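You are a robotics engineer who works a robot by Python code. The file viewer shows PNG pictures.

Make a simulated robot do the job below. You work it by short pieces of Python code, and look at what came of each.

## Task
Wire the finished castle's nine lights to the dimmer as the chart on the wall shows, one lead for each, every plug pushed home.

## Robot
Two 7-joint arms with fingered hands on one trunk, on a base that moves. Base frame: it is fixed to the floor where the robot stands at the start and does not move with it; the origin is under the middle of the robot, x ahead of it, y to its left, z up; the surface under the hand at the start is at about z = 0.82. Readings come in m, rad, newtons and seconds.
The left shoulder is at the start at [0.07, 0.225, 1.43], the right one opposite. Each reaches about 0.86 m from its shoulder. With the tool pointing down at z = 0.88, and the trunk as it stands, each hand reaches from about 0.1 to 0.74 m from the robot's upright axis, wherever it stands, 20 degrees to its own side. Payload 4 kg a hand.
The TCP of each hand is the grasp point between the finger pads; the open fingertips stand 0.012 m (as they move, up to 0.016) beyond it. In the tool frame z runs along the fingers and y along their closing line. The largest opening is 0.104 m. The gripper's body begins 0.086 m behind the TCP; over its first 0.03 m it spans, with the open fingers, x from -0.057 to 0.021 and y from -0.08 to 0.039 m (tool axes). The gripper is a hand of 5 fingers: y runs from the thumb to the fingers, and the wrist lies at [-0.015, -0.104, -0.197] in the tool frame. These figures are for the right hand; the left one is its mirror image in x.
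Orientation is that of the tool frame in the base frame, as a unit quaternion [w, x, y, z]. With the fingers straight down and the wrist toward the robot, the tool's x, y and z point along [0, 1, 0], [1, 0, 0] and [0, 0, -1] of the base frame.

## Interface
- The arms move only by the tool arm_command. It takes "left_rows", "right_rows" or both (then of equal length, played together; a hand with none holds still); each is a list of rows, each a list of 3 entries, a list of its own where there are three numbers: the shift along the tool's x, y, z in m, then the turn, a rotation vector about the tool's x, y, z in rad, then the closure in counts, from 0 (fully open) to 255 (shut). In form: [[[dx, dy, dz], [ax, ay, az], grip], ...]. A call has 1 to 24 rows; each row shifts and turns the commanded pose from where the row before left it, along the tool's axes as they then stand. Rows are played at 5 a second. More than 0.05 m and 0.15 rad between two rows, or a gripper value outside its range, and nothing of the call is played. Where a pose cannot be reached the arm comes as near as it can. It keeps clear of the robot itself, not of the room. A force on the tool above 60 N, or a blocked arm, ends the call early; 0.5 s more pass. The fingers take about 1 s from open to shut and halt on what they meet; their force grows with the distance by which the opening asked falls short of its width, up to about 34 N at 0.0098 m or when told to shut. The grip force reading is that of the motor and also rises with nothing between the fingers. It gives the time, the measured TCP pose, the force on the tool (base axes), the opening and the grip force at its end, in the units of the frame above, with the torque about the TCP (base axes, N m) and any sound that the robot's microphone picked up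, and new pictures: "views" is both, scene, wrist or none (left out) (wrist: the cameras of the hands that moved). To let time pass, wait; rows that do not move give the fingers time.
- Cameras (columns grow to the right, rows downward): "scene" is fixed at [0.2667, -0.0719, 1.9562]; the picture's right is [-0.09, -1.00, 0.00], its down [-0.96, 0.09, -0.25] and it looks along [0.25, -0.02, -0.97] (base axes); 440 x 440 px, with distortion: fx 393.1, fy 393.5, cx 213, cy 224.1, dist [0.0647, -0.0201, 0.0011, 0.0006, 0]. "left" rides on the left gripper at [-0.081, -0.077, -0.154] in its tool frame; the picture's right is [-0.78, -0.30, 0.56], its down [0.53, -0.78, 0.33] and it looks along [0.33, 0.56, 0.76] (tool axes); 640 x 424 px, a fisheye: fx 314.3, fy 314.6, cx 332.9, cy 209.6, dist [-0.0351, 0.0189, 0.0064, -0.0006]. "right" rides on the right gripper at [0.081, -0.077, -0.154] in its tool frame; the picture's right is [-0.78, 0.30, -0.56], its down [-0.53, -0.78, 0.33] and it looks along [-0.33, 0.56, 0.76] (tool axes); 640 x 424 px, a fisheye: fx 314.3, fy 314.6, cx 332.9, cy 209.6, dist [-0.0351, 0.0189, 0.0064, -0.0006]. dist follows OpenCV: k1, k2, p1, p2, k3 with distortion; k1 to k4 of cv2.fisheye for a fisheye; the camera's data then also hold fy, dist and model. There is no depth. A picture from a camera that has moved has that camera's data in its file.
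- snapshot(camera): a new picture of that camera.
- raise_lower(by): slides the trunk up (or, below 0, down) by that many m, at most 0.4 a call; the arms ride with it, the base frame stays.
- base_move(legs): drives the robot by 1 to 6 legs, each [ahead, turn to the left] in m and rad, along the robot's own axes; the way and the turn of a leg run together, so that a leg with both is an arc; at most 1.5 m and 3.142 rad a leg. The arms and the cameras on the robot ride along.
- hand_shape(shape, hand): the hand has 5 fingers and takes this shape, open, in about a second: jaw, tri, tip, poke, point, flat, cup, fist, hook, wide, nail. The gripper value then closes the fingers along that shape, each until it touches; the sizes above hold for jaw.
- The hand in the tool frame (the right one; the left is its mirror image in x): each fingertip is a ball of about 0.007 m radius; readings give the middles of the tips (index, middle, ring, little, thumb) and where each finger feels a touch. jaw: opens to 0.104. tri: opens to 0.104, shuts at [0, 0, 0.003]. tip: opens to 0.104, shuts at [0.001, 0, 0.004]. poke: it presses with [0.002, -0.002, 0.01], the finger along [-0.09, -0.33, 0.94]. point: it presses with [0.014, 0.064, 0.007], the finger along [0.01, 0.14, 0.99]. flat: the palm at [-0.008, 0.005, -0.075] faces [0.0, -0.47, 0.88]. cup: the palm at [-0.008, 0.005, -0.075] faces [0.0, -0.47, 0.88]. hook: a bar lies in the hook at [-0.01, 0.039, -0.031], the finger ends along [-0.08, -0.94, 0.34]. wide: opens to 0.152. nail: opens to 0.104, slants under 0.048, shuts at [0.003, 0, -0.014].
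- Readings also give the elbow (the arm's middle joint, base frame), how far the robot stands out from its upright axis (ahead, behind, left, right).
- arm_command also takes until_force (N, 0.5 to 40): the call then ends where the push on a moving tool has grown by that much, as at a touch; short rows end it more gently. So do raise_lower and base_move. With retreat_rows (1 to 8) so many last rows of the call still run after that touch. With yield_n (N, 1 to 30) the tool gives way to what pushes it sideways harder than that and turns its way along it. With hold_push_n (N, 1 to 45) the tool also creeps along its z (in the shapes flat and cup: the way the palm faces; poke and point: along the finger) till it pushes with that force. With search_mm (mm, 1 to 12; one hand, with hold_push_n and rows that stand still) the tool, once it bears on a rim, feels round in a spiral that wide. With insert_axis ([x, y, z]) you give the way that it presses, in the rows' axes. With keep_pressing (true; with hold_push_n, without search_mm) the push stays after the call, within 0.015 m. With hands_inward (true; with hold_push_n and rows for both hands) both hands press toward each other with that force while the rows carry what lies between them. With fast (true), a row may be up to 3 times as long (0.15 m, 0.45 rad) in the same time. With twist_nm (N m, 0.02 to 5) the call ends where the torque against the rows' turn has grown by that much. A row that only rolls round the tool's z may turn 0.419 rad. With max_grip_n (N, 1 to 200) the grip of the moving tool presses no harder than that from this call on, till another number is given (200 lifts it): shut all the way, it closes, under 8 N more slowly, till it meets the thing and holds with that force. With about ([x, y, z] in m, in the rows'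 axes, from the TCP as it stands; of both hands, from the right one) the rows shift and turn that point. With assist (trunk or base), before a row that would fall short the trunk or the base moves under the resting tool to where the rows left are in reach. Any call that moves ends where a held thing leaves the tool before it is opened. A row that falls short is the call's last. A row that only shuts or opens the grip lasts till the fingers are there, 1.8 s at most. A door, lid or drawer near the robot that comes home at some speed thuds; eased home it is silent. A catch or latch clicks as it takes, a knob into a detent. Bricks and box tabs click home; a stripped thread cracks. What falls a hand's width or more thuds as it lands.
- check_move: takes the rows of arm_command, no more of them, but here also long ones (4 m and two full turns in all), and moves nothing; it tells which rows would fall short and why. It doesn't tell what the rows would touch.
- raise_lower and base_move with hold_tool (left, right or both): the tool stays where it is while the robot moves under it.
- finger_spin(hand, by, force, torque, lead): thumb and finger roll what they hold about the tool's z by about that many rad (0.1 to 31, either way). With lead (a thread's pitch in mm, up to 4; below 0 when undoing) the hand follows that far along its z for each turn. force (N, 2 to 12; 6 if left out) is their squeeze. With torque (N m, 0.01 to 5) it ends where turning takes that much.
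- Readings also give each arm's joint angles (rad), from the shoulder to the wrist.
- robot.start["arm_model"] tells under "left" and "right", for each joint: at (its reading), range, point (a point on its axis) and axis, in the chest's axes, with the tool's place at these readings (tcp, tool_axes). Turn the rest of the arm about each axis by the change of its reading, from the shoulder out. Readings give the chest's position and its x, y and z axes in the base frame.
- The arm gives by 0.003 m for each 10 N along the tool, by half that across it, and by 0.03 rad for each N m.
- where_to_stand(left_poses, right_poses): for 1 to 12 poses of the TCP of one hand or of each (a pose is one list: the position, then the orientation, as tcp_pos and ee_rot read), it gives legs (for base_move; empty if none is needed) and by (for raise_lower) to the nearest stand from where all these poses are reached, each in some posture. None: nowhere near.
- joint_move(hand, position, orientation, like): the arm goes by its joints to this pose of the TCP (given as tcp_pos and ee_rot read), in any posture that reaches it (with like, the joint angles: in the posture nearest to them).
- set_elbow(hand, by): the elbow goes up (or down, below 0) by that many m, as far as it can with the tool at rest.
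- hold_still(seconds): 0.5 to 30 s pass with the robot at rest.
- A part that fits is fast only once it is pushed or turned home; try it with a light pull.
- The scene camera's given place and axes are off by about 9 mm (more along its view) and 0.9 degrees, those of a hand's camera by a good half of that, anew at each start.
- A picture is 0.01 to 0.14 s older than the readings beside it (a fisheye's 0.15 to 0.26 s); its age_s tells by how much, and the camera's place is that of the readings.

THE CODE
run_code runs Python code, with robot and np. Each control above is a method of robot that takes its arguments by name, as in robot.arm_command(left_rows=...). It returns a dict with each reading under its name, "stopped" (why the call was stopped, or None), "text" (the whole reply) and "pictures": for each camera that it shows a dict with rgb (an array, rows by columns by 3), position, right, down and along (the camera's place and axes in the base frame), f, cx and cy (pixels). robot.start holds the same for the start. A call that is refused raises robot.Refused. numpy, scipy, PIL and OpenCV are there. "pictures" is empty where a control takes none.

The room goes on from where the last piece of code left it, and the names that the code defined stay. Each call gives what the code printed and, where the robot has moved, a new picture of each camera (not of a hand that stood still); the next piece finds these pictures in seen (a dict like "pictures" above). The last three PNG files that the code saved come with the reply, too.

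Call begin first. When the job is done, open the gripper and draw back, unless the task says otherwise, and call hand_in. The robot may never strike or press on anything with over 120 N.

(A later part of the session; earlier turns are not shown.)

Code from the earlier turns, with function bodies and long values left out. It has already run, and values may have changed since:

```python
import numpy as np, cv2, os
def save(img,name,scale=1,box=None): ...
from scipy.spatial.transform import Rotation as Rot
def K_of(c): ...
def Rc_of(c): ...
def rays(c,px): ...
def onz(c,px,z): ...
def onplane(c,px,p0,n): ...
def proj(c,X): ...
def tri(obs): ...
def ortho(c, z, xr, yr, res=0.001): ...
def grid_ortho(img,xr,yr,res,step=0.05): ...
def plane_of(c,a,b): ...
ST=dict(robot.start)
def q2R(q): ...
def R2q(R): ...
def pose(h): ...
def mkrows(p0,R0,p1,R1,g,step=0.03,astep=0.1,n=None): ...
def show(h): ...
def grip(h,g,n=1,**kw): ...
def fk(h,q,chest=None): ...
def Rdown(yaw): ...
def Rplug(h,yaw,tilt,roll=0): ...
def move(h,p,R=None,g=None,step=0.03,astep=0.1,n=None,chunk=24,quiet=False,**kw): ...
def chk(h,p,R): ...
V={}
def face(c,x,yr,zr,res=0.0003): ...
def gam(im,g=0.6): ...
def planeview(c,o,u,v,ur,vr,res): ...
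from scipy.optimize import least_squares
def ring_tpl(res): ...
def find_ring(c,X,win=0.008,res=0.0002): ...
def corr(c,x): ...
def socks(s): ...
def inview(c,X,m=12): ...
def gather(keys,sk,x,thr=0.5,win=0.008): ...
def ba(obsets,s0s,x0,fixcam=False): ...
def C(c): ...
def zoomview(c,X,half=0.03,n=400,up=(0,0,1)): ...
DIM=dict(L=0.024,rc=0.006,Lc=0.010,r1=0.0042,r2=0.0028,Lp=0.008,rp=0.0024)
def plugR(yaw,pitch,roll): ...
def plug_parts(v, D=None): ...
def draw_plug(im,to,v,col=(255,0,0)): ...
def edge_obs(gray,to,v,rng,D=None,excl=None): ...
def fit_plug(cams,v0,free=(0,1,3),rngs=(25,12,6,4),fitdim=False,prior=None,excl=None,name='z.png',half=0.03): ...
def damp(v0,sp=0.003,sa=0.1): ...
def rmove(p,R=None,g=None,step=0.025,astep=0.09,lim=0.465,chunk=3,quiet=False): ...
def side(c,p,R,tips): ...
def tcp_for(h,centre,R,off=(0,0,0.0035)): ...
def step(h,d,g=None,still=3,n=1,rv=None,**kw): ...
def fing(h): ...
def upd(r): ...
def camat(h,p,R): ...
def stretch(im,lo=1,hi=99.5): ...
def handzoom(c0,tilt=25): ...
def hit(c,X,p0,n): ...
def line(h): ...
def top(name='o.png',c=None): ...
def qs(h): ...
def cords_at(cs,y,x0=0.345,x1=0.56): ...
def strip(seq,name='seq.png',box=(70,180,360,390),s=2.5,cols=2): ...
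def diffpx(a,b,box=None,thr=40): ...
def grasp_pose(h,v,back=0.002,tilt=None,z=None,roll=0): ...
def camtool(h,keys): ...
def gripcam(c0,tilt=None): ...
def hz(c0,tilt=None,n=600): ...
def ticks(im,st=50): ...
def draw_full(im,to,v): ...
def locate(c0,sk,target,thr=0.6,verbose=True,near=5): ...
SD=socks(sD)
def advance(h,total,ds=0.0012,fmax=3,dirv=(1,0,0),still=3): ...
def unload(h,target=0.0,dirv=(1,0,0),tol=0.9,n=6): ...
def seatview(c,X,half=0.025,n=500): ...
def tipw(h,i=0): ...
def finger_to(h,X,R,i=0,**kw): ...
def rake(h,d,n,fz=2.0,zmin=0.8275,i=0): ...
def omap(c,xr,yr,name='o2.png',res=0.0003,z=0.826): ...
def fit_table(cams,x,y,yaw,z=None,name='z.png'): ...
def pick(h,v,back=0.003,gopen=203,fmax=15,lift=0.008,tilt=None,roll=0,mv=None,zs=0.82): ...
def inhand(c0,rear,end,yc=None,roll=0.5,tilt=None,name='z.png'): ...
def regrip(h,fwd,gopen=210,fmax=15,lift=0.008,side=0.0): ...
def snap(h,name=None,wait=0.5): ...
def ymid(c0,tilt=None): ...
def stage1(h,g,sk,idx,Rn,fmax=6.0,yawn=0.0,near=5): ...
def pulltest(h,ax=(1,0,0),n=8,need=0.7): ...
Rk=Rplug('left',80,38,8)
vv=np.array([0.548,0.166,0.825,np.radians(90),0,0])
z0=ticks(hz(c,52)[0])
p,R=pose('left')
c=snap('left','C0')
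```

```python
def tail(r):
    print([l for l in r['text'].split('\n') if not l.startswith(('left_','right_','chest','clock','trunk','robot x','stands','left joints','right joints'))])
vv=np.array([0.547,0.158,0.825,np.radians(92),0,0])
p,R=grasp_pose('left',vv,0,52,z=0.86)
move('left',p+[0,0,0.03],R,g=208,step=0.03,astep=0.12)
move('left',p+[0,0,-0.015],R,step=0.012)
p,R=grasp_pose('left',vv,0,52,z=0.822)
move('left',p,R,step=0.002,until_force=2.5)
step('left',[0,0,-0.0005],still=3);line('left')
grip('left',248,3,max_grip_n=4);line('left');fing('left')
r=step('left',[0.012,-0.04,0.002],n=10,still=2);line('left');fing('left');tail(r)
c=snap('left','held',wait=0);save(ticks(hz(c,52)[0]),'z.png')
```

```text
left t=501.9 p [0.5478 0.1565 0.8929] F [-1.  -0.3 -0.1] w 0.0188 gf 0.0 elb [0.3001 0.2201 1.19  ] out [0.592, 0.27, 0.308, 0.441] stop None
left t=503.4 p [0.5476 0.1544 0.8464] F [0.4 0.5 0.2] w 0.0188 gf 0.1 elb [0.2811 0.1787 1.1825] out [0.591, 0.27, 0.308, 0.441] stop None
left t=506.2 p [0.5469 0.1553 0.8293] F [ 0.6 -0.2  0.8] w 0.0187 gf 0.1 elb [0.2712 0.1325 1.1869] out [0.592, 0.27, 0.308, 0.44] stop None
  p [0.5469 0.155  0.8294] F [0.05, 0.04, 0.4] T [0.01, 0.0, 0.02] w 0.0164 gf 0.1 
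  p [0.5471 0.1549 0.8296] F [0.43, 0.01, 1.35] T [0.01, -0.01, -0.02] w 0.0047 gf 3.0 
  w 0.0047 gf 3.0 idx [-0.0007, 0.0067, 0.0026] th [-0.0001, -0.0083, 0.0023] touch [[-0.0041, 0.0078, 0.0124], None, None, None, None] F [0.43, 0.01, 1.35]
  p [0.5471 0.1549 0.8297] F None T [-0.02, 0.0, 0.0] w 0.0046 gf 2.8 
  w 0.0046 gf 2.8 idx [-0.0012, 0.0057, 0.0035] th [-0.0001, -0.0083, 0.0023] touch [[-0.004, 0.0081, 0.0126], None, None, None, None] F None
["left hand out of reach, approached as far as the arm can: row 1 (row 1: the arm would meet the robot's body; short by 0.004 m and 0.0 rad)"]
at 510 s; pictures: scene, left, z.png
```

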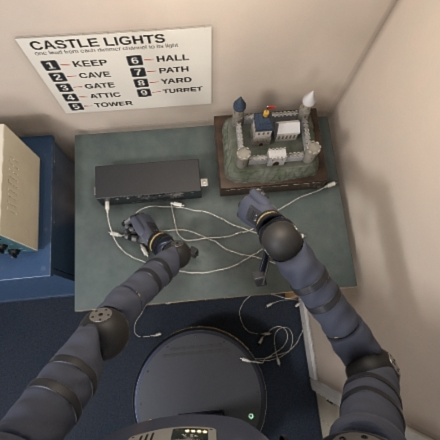

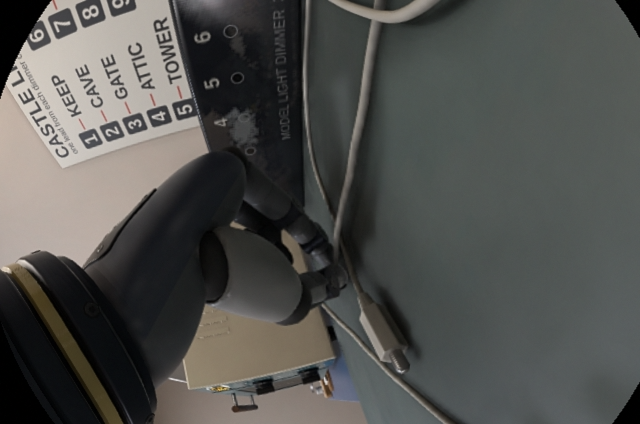

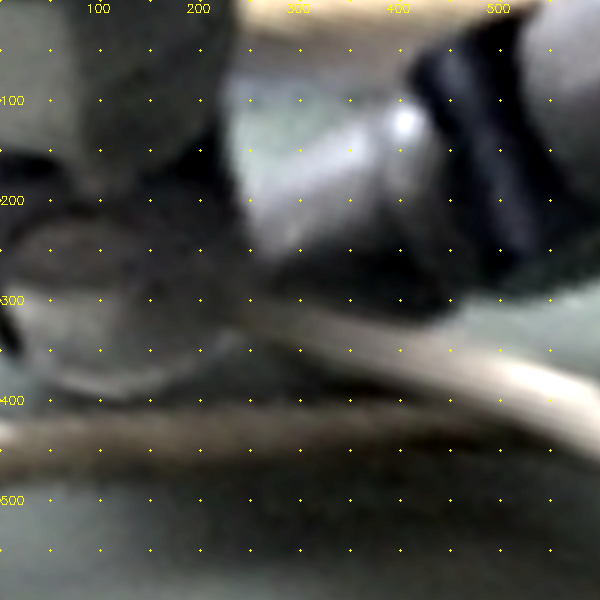

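```python
def upd(r):
    if 'clock' in r:
        for k in [k for k in ST if k.endswith('_touch') or k.endswith('mean force')]: ST.pop(k)
    for k,v in r.items():
        if k not in('pictures',): ST[k]=v
    ST['heard']='';ST['short']=False
    for ln in r.get('text','').split('\n'):
        if 'heard' in ln: print('!!',ln);ST['heard']+=ln
        if 'out of reach' in ln or 'short by' in ln: print('!!',ln);ST['short']=True
    return r
r=step('left',[0.004,-0.004,0.003],n=5,still=0,rv=[0,0,-0.3]);line('left')
r=step('left',[0.012,-0.036,0.001],n=8,still=2,rv=[0,0,-0.15]);line('left');fing('left')
grip('left',203,1)
p,R=pose('left');move('left',p+[0,0,0.04],step=0.012)
move('left',[0.55,0.13,0.92],Rplug('left',55,20),g=203,step=0.03,astep=0.12)
c=snap('left','C0');omap(c,(0.44,0.66),(-0.06,0.26));
```

```text
p [0.5502 0.1526 0.8334] F None T [-0.04, -0.02, -0.01] w 0.0057 gf 3.4 
  p [0.5596 0.1151 0.8335] F [0.31, 0.16, -0.12] T [0.01, 0.02, 0.03] w 0.0057 gf 3.0 
  w 0.0057 gf 3.0 idx [-0.0013, 0.0067, 0.0025] th [-0.0001, -0.0083, 0.0023] touch None F [0.31, 0.16, -0.12]
left t=519.6 p [0.5604 0.1152 0.8752] F [-0.2 -0.4  0.2] w 0.0198 gf 0.1 elb [0.2998 0.2498 1.1912] out [0.595, 0.27, 0.325, 0.44] stop None
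left t=521.3 p [0.5485 0.1303 0.9194] F [ 0.7 -0.2  0. ] w 0.0198 gf 0.1 elb [0.2982 0.3869 1.2536] out [0.59, 0.27, 0.458, 0.44] stop None
at 523 s; pictures: scene, left, o2.png
```

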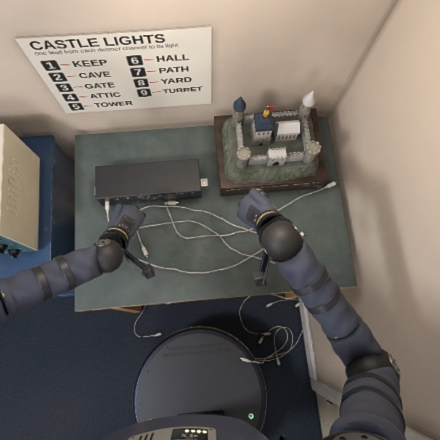

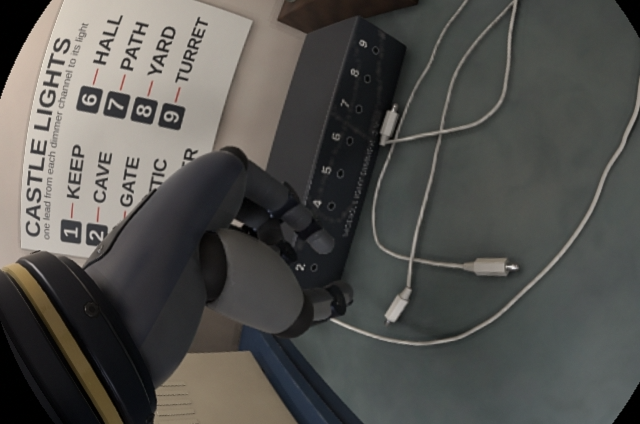

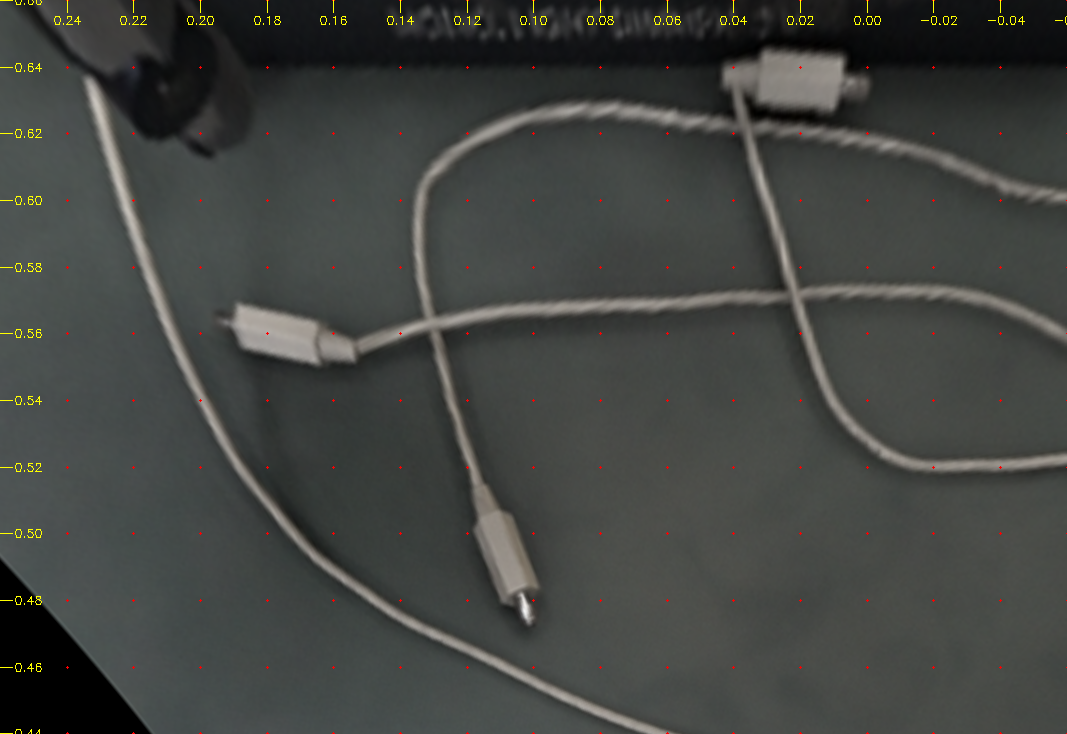

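```python
TILT=55
vC=fit_table(['C0'],0.560,0.177,78,name='f.png')
print(chk('left',*grasp_pose('left',vC,0.001,z=0.827)))
pick('left',vC,back=0.001,gopen=206,fmax=10)
```

```text
plug [0.5591 0.1752 0.8265] [77.8  0.   0. ] n [52] med 0.67
every row is in reach
left fingertips at the last pose, as now bent (base frame): [[0.573, 0.17, 0.826], [0.545, 0.139, 0.863], [0.543, 0.142, 0.881], [0.542, 0.144, 0.895], [0.538, 0.177, 0.827]]
left t=527.6 p [0.5565 0.1714 0.8774] F [-0.4  1.2 -0.5] w 0.0191 gf 0.0 elb [0.2988 0.2542 1.193 ] out [0.595, 0.27, 0.329, 0.441] stop None
  p [0.5591 0.1726 0.8292] F [0.05, -0.49, 2.33] T [0.0, 0.02, 0.02] w 0.0226 gf 0.4 
  tips [0.5763 0.1715 0.8277] [0.5419 0.1791 0.8282] [[-0.0025, 0.0191, 0.0123], None, None, None, [-0.0026, -0.0205, 0.0119]]
  p [0.5593 0.1724 0.8294] F [0.49, -0.14, 2.97] T [0.0, -0.05, 0.01] w 0.0152 gf 10.3 
  p [0.5589 0.1725 0.8362] F [0.59, -0.19, -0.11] T [-0.03, 0.01, -0.03] w 0.0107 gf 4.9 
  w 0.0107 gf 4.9 idx [-0.0007, 0.0128, 0.0034] th [-0.0008, -0.0109, 0.002] touch [[-0.0019, 0.0067, 0.0031], None, None, None, [-0.0014, -0.0045, 0.0033]] F [0.59, -0.19, -0.11]
at 537 s; pictures: scene, left, f.png, z.png
```

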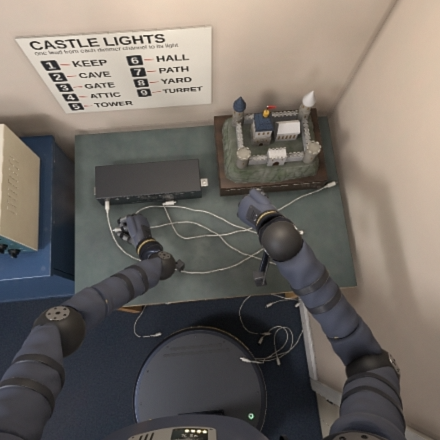

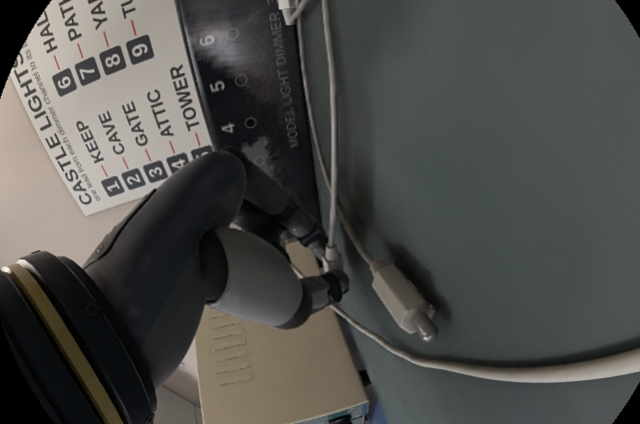

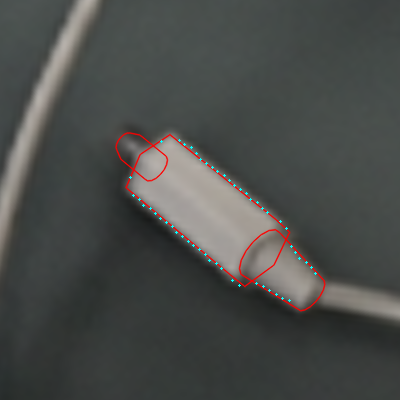

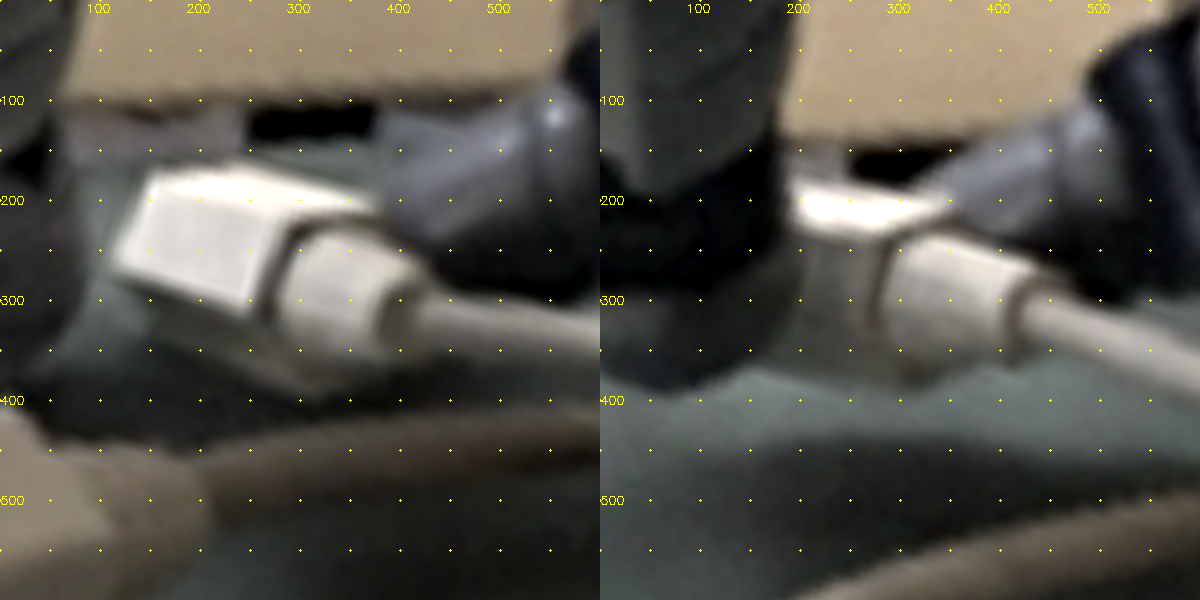

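```python
g=inhand(V['held'],(335,295),(430,312),yc=ymid(V['held']),name=None)
Ri=Rplug('left',0,TILT)
move('left',[0.562,0.160,0.868],step=0.012)
move('left',[0.603,SD[1][1],0.865],Ri,step=0.01,astep=0.12)
c=snap('left','held');fing('left');print(ymid(c));save(ticks(hz(c)[0]),'z.png')
```

```text
centre [ 5.4482 -0.81   -2.7496] yaw,pitch [ 3.2 -1. ] pin [24.9147  0.2755 -3.1064] tips mid [ 1.7815 -0.95   -2.163 ]
left t=540.5 p [0.5617 0.1617 0.8678] F [-0.1  0.9 -0.1] w 0.011 gf 4.5 elb [0.2917 0.2376 1.1864] out [0.594, 0.27, 0.31, 0.441] stop None
left t=543.6 p [0.6038 0.171  0.866 ] F [ 0.1 -0.1 -0.2] w 0.0108 gf 4.7 elb [0.3142 0.3663 1.256 ] out [0.619, 0.27, 0.44, 0.441] stop None
  w 0.0108 gf 4.7 idx [-0.0007, 0.0128, 0.0034] th [-0.0004, -0.0098, 0.0012] touch [[-0.0007, 0.0069, 0.0033], None, None, None, [-0.0013, -0.0049, 0.0041]] F [0.23, -0.01, 0.05]
-0.0012500000000000002
at 545 s; pictures: scene, left, z.png
```

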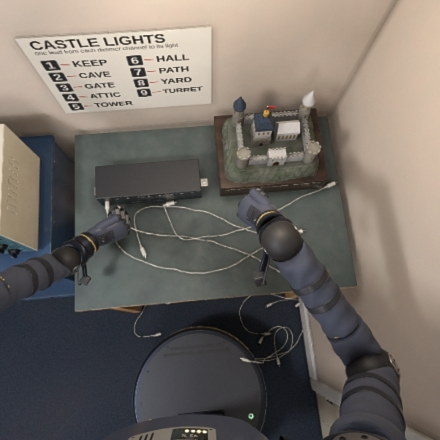

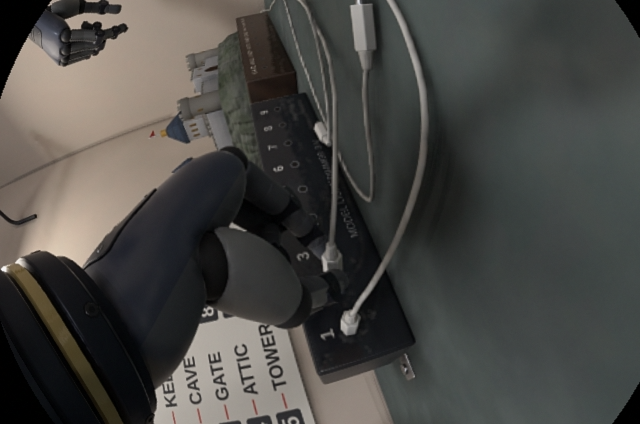

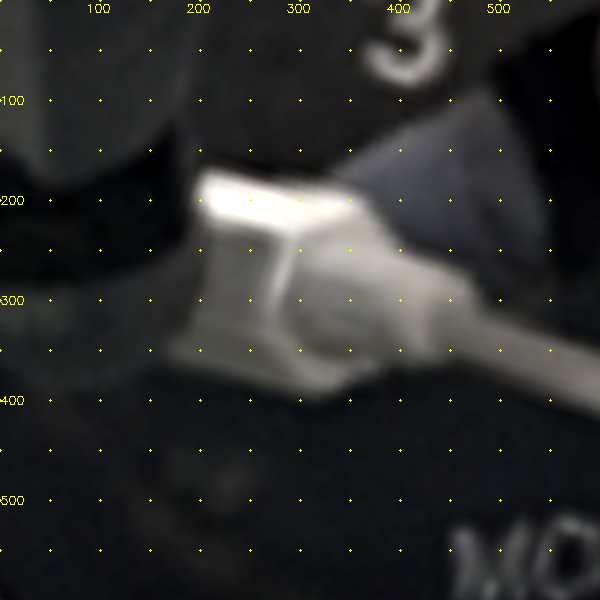

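```python
g=inhand(V['held'],(343,297),(440,317),yc=ymid(V['held']),name='f.png')
grip('left',255,1,max_grip_n=25)
stage1('left',g,SD,1,Ri)
```

```text
centre [ 4.9534 -1.0313 -2.6596] yaw,pitch [ 3.6 -0.2] pin [24.4154  0.185  -2.7205] tips mid [ 1.5686 -1.5    -1.7698]
  rings [(5, 0.71), (6, 0.68), (7, 0.62)] shift [ 0.0072  0.0793 -0.4899] res 1.6
  err mm [2.1893 1.0762 1.0451]
  rings [(5, 0.65), (6, 0.67)] shift [-0.5505 -0.4107 -0.5081] res 0.5
  err mm [ 0.5477 -1.1604  0.4621]
  p [0.6138 0.1726 0.8649] F [0.17, -0.04, 0.29] T [-0.02, 0.01, 0.02] w 0.0087 gf 11.3 
  p [0.6152 0.1737 0.8638] F [-0.69, -0.13, -0.08] T [0.0, -0.03, -0.04] w 0.0087 gf 11.6 
  p [0.6161 0.1716 0.8642] F [-1.65, -0.51, -0.02] T [0.01, 0.01, 0.01] w 0.0081 gf 14.9 
  p [0.618  0.1707 0.8646] F [-2.59, -0.72, 0.28] T [0.03, 0.04, 0.02] w 0.0074 gf 24.7 
  p [0.6184 0.1705 0.8646] F [-3.77, -0.45, -0.05] T [-0.01, 0.0, 0.02] w 0.0073 gf 24.9 
  p [0.619  0.1717 0.8658] F [-4.61, -0.69, 1.0] T [-0.02, 0.06, 0.0] w 0.0073 gf 25.1 
  p [0.6189 0.172  0.8655] F [-6.5, -0.39, 1.45] T [0.0, -0.01, 0.0] w 0.0074 gf 25.1 
  rings [(4, 0.65), (5, 0.68), (6, 0.62), (7, 0.62)] shift [ 0.0897 -0.2541  0.0537] res 0.7
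force TCP past first-touch position (mm) [ 3.8827 -1.0926  0.589 ]
at 562 s; pictures: scene, left, f.png, z.png
```

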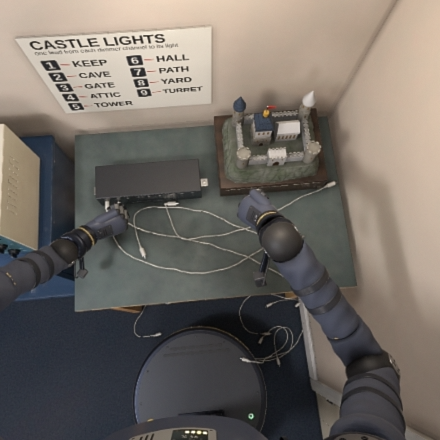

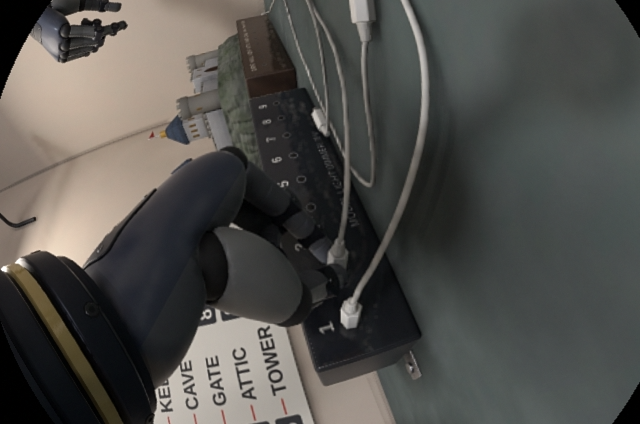

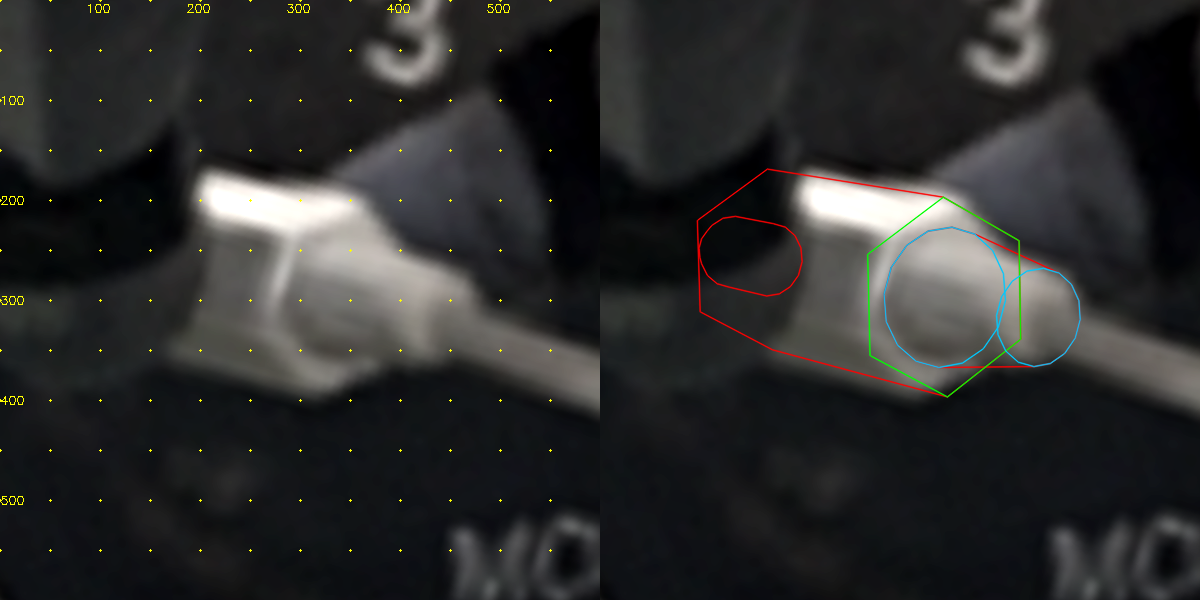

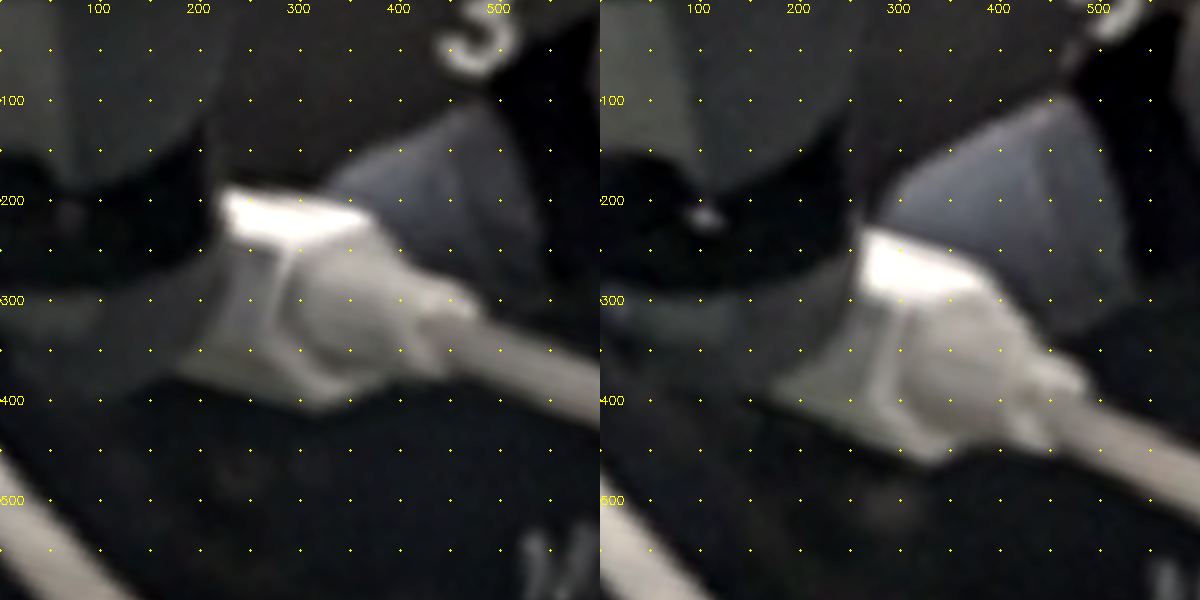

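```python
step('left',[-0.002,0,-0.001],still=3,max_grip_n=8);line('left')
ok=pulltest('left');print(ok)
c=snap('left','s3',wait=0);save(ticks(hz(c)[0]),'z.png')
```

```text
p [0.6225 0.1715 0.867 ] F [-0.88, -0.02, 4.48] T [-0.01, 0.02, -0.03] w 0.0079 gf 4.8 
  p [0.622  0.1716 0.8672] F [0.56, -0.23, 3.81] T [0.0, -0.01, -0.02] w 0.0079 gf 4.9 
  p [0.6207 0.1725 0.8673] F [0.7, -0.33, 3.12] T [-0.02, -0.01, 0.01] w 0.0079 gf 5.1 
  p [0.62   0.1713 0.8653] F [1.09, -0.38, 2.64] T [-0.01, -0.01, -0.01] w 0.0079 gf 4.9 
True
at 571 s; pictures: scene, z.png
```

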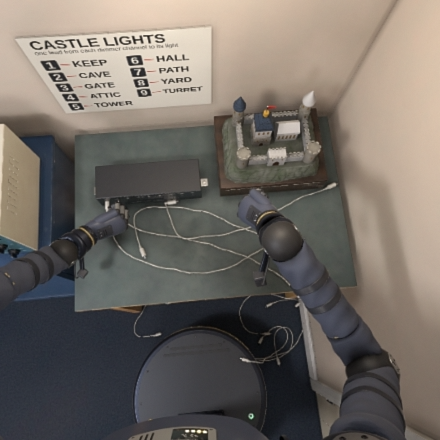

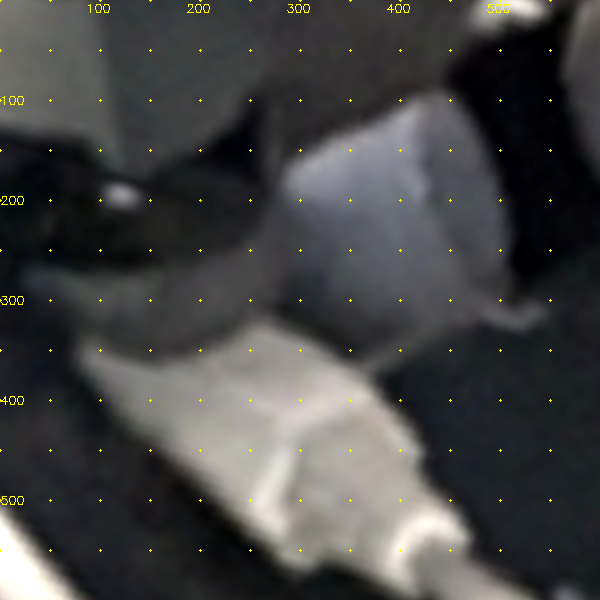

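```python
step('left',[0,0,0.0015],g=212,still=3);line('left')
c=snap('left','s4');print(locate(c,SD,1)[0])
im,to,back=zoomview(C(c),SD[1]+[-0.015,0,-0.003],0.025,600);im=stretch(im)
save(np.hstack([ticks(im),draw_full(im,to,[SD[1][0]-0.0115-0.003,SD[1][1]-0.001,SD[1][2]-0.002,0,0.12,0.5])]),'z.png')
```

```text
p [0.6185 0.1728 0.8657] F [0.19, -0.17, 0.1] T [0.01, -0.02, -0.01] w 0.0177 gf 0.1 
  rings [(4, 0.71), (5, 0.66), (6, 0.68), (7, 0.62)] shift [-0.3524 -0.5318  0.0362] res 0.7
[0.6183 0.1712 0.8651]
at 576 s; pictures: scene, left, z.png
```

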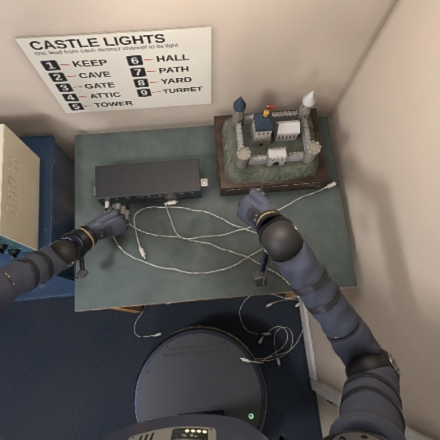

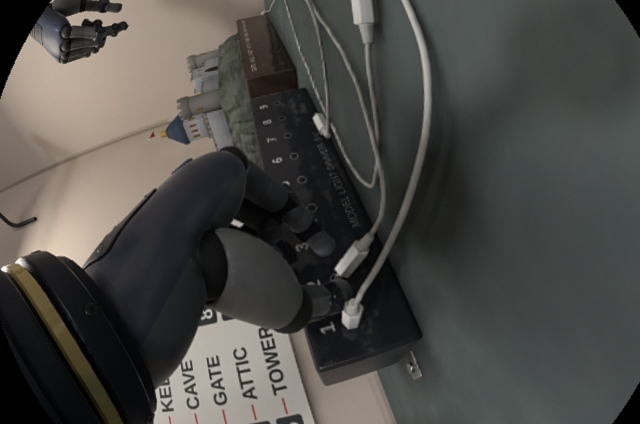

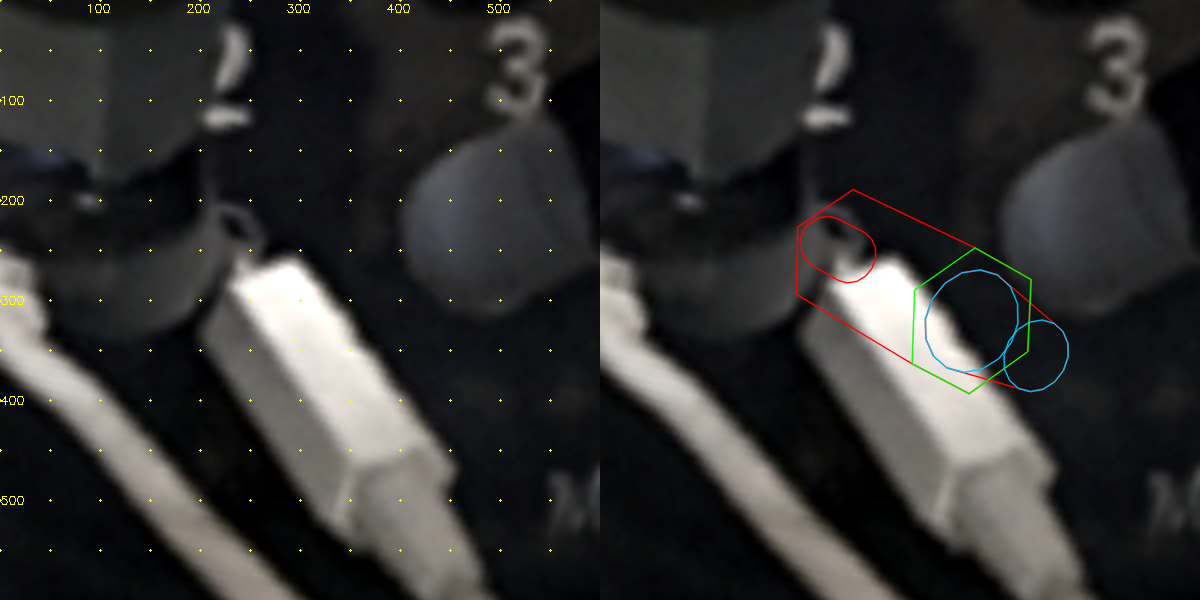

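```python
R=Rplug('left',3,55,24)
p=tcp_for('left',[0.6225,0.1695,0.847],R)
p0,R0=pose('left')
move('left',p0+[0,-0.001,0.0],R,g=210,n=4)
move('left',p,R,n=5,until_force=3)
c=snap('left','s4',wait=0);z0=ticks(hz(c)[0])
grip('left',255,2,max_grip_n=6);line('left');fing('left')
c=snap('left','s5',wait=0);save(np.hstack([z0,ticks(hz(c)[0])]),'z.png')
```

```text
left t=580.0 p [0.6173 0.172  0.8662] F [0.8 0.  0. ] w 0.0172 gf 0.1 elb [0.3383 0.3406 1.2766] out [0.634, 0.27, 0.419, 0.441] stop None
left t=581.7 p [0.6205 0.1669 0.8484] F [ 0.2  0.4 -0.2] w 0.0172 gf 0.0 elb [0.3286 0.3325 1.2548] out [0.637, 0.27, 0.411, 0.441] stop None
  p [0.62   0.1683 0.8491] F [-0.16, 0.46, -0.03] T [-0.01, -0.05, 0.03] w 0.0073 gf 5.8 
  w 0.0073 gf 5.8 idx [-0.0009, 0.0098, 0.0041] th [-0.0003, -0.0118, 0.0036] touch [[-0.0013, 0.0058, 0.0012], None, None, None, [0.0022, -0.0073, 0.0033]] F [-0.16, 0.46, -0.03]
at 584 s; pictures: scene, left, z.png
```

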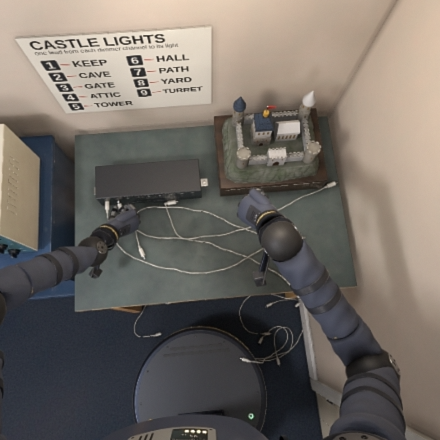

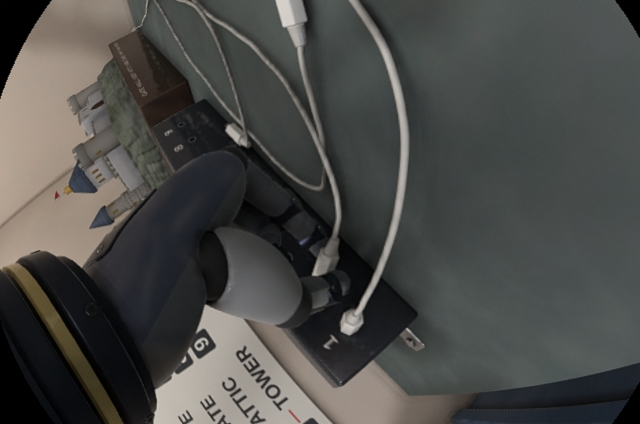

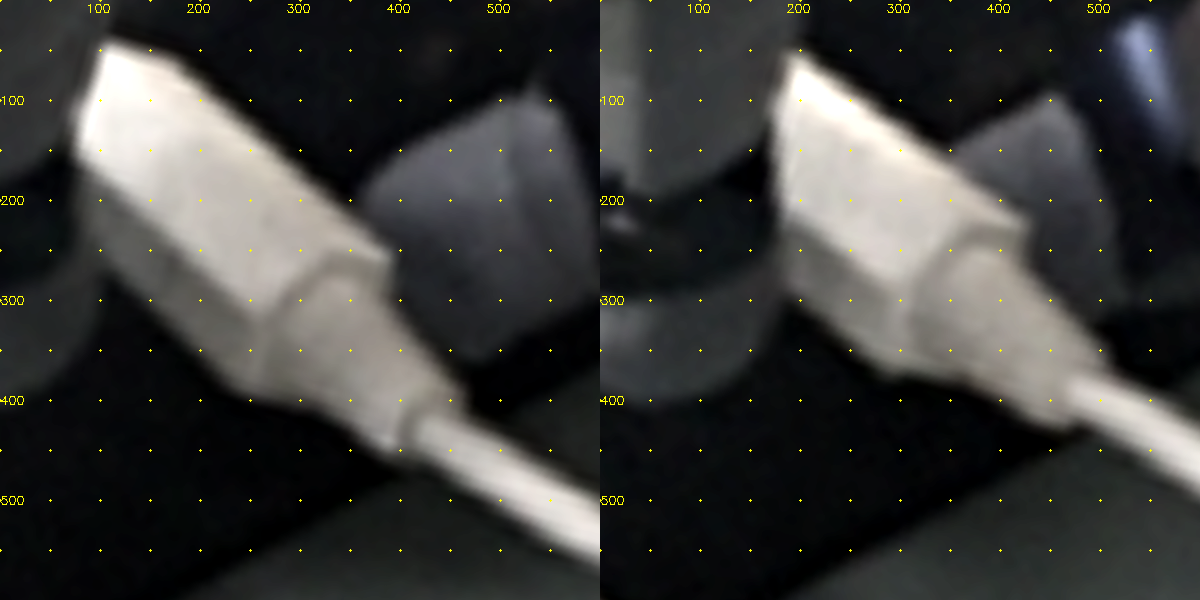

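```python
def inhand(c0,rear,end,yc=None,roll=0.5,tilt=None,name='z.png',sy=0.08,sp=0.2):
    h=c0['hand'];im,to,back,c=hz(c0,tilt);s=1 if h=='left' else -1
    G=Rplug(h,0,TILT if tilt is None else tilt)
    tips=c0['tips'][[0,4]]@G.T;mid=tips.mean(0)
    if yc is None: yc=ymid(c0,tilt)
    def pts(u):
        R=plugR(u[3],u[4],0);a=R[:,0];cen=u[:3]
        return cen,a,np.array([cen-a*DIM['L']/2,cen-a*(DIM['L']/2+DIM['Lc'])])
    def res(u):
        cen,a,Q=pts(u);yy=(cen+a*((mid-cen)@a))[1]
        return np.r_[(to(Q)-np.array([rear,end])).ravel()/4,(yy-yc)/0.0004,u[3]/sy,u[4]/sp,(u[0]-0.005)/0.005]
    so=least_squares(res,[0.006,0,-0.004,0,0],x_scale=[.001]*3+[.05]*2)
    cen,a,Q=pts(so.x);pin=cen+a*(DIM['L']/2+DIM['Lp'])
    off=(cen-mid)-a*((cen-mid)@a)
    print('centre',(cen*1000).round(1),'yaw,pitch',np.degrees(so.x[3:]).round(1),'pin',(pin*1000).round(1),'axis above tips %.1f, centre ahead of tips %.1f'%(off[2]*1000,(cen-mid)@a*1000))
    if name: save(np.hstack([ticks(im),draw_full(im,to,np.r_[so.x,roll])]),name)
    return dict(cen=cen,yaw=so.x[3],pitch=so.x[4],pin=pin,G=G,a=a)
g=inhand(V['s5'],(360,300),(478,385),sy=0.3,sp=0.6,roll=0.2)
p,R=locate(V['s5'],SD,1);Q=R@g['G'].T
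print('pin - socket',(p+Q@g['pin']-SD[1])*1000,'axis',Q@g['a'])
```

```text
centre [2.  1.1 1.6] yaw,pitch [16.5 21.9] pin [19.4  6.2  8.9] axis above tips 4.0, centre ahead of tips 1.0
no rings
pin - socket [ 1.7687 -0.0691 -1.8003] axis [0.8842 0.1412 0.4452]
at 584 s; pictures: z.png
```

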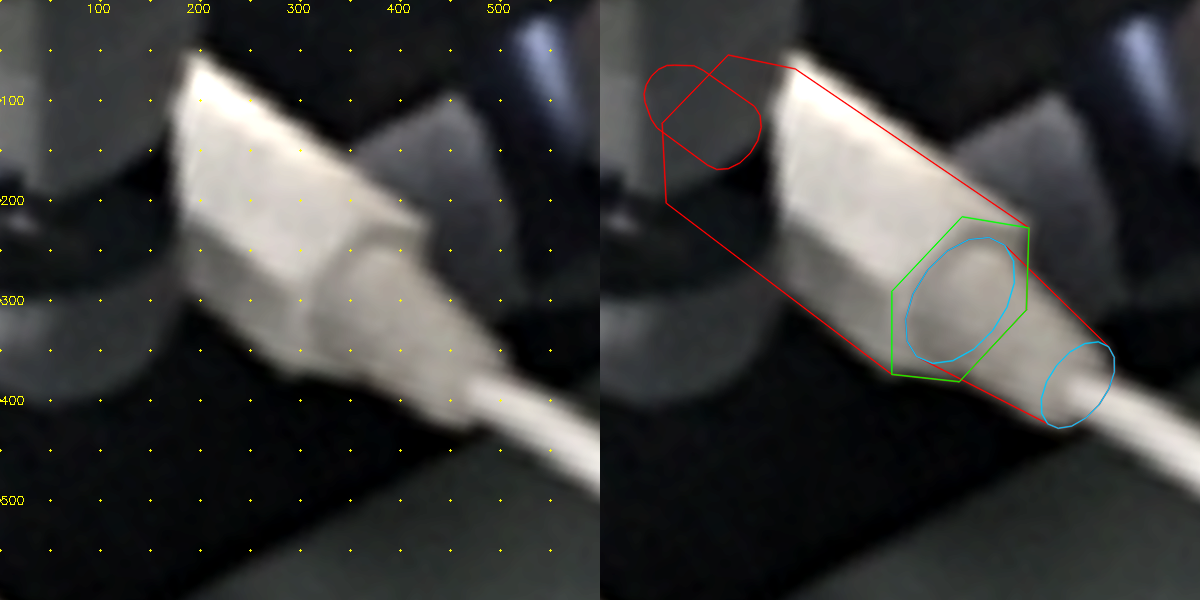

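```python
def swing(h,g,p,R,target,ax=(1,0,0),parts=2):
    Q=R@g['G'].T;a=Q@g['a'];pin=p+Q@g['pin'];ax=np.array(ax,float)
    rv=np.cross(a,ax);rv=rv/np.linalg.norm(rv)*np.arccos(a@ax)
    p0,R0=pose(h);d0=p0-p
    for k in range(1,parts+1):
        M=Rot.from_rotvec(rv*k/parts).as_matrix();pk=pin+(np.array(target)-pin)*k/parts
        move(h,pk+M@(p-pin)+d0,M@R,step=0.002,astep=0.05,quiet=True)
    step(h,[0,0,0],still=2);line(h)
swing('left',g,p,R,SD[1]+[0.002,-0.0005,-0.0003])
c=snap('left','s6',wait=0);z0=ticks(hz(c)[0])
grip('left',255,1,max_grip_n=15)
print(advance('left',0.012,ds=0.0015,fmax=6));fing('left')
c=snap('left','s7',wait=0);save(np.hstack([z0,ticks(hz(c)[0])]),'z.png')
```

```text
p [0.6167 0.1704 0.861 ] F [-0.35, 0.0, -0.11] T [0.03, 0.0, -0.02] w 0.0002 gf 6.3 
  p [0.6188 0.1706 0.8598] F [0.02, -0.08, -0.15] T [-0.02, 0.0, -0.04] w 0.0002 gf 14.8 
lost
  w 0.0002 gf 14.8 idx [-0.0019, 0.0038, 0.0043] th [0.0009, -0.0047, 0.0026] touch [[-0.0022, 0.0047, -0.0175], None, None, None, [-0.0003, -0.0066, -0.0178]] F [0.02, -0.08, -0.15]
at 594 s; pictures: scene, left, z.png
```

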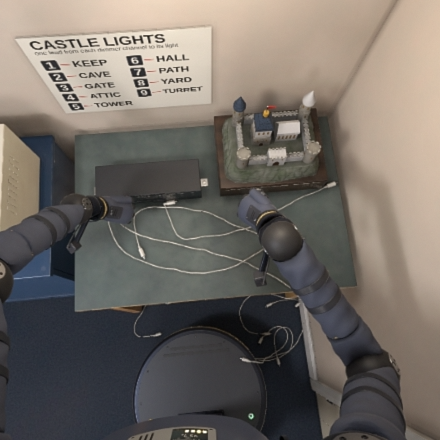

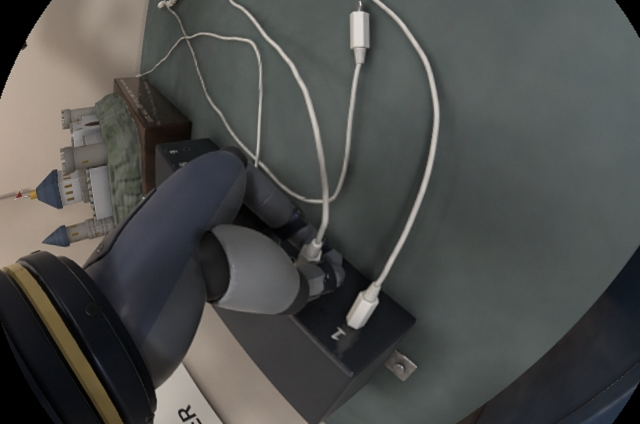

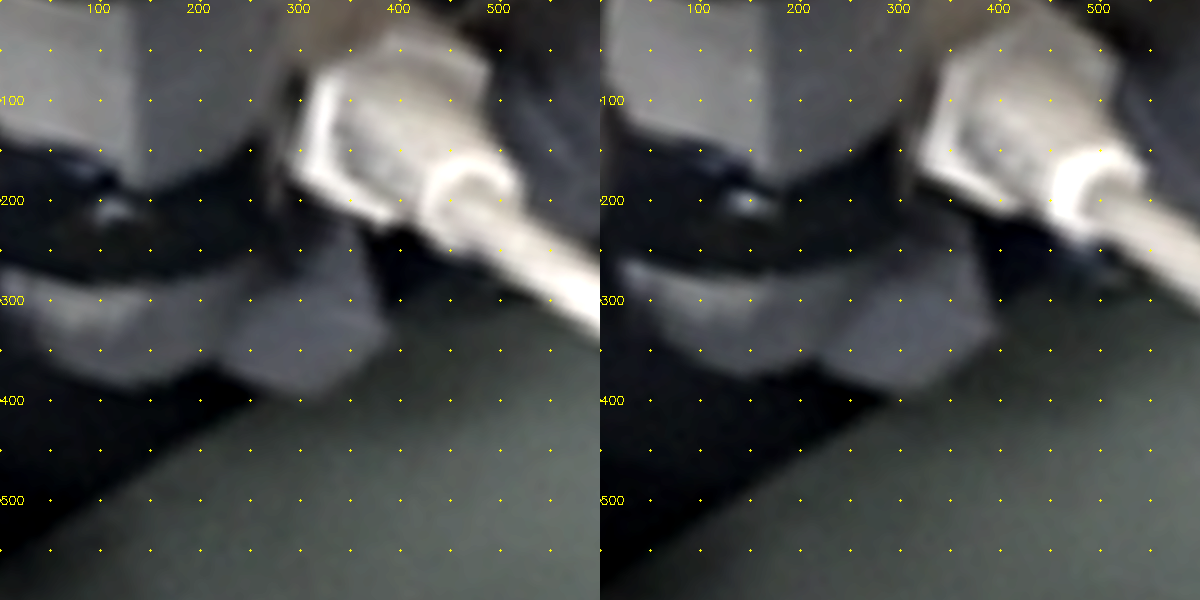

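```python
step('left',[-0.012,-0.003,0],n=3,still=0,max_grip_n=3)
R=Rplug('left',20,30)
move('left',[0.592,0.160,0.85],R,step=0.006,astep=0.08)
move('left',[0.592,0.160,0.826],R,step=0.003,until_force=2.0)
for gg in (240,228,216,203): grip('left',gg,1)
p,R=pose('left');move('left',p+[0,0,0.04],step=0.012)
move('left',[0.56,0.13,0.92],Rplug('left',45,20),g=203,step=0.03,astep=0.12)
c=snap('left','C0');omap(c,(0.44,0.66),(-0.06,0.26));top(c=qs('scene'));
```

```text
left t=601.1 p [0.5908 0.1609 0.8499] F [-1.2  0.3 -1. ] w 0.0002 gf 2.7 elb [0.3076 0.3669 1.2478] out [0.624, 0.27, 0.443, 0.441] stop None
left t=603.3 p [0.592  0.1569 0.8334] F [-0.5 -0.2  0.7] w 0.0002 gf 3.0 elb [0.2992 0.3559 1.2313] out [0.625, 0.27, 0.429, 0.441] stop stopped in row 8 (left hand): the force on the tool changed by as much as was asked; the commanded pose now lies on the row's line, as far along as the tool got
left t=609.0 p [0.5939 0.1599 0.8723] F [-0.9 -0.2 -0.3] w 0.0218 gf 0.0 elb [0.3194 0.3765 1.2705] out [0.627, 0.27, 0.455, 0.441] stop None
left t=610.4 p [0.5581 0.1288 0.9215] F [0.  0.1 1.3] w 0.0218 gf 0.1 elb [0.34   0.3792 1.3115] out [0.601, 0.27, 0.456, 0.441] stop None
at 614 s; pictures: scene, left, o2.png, o.png
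```

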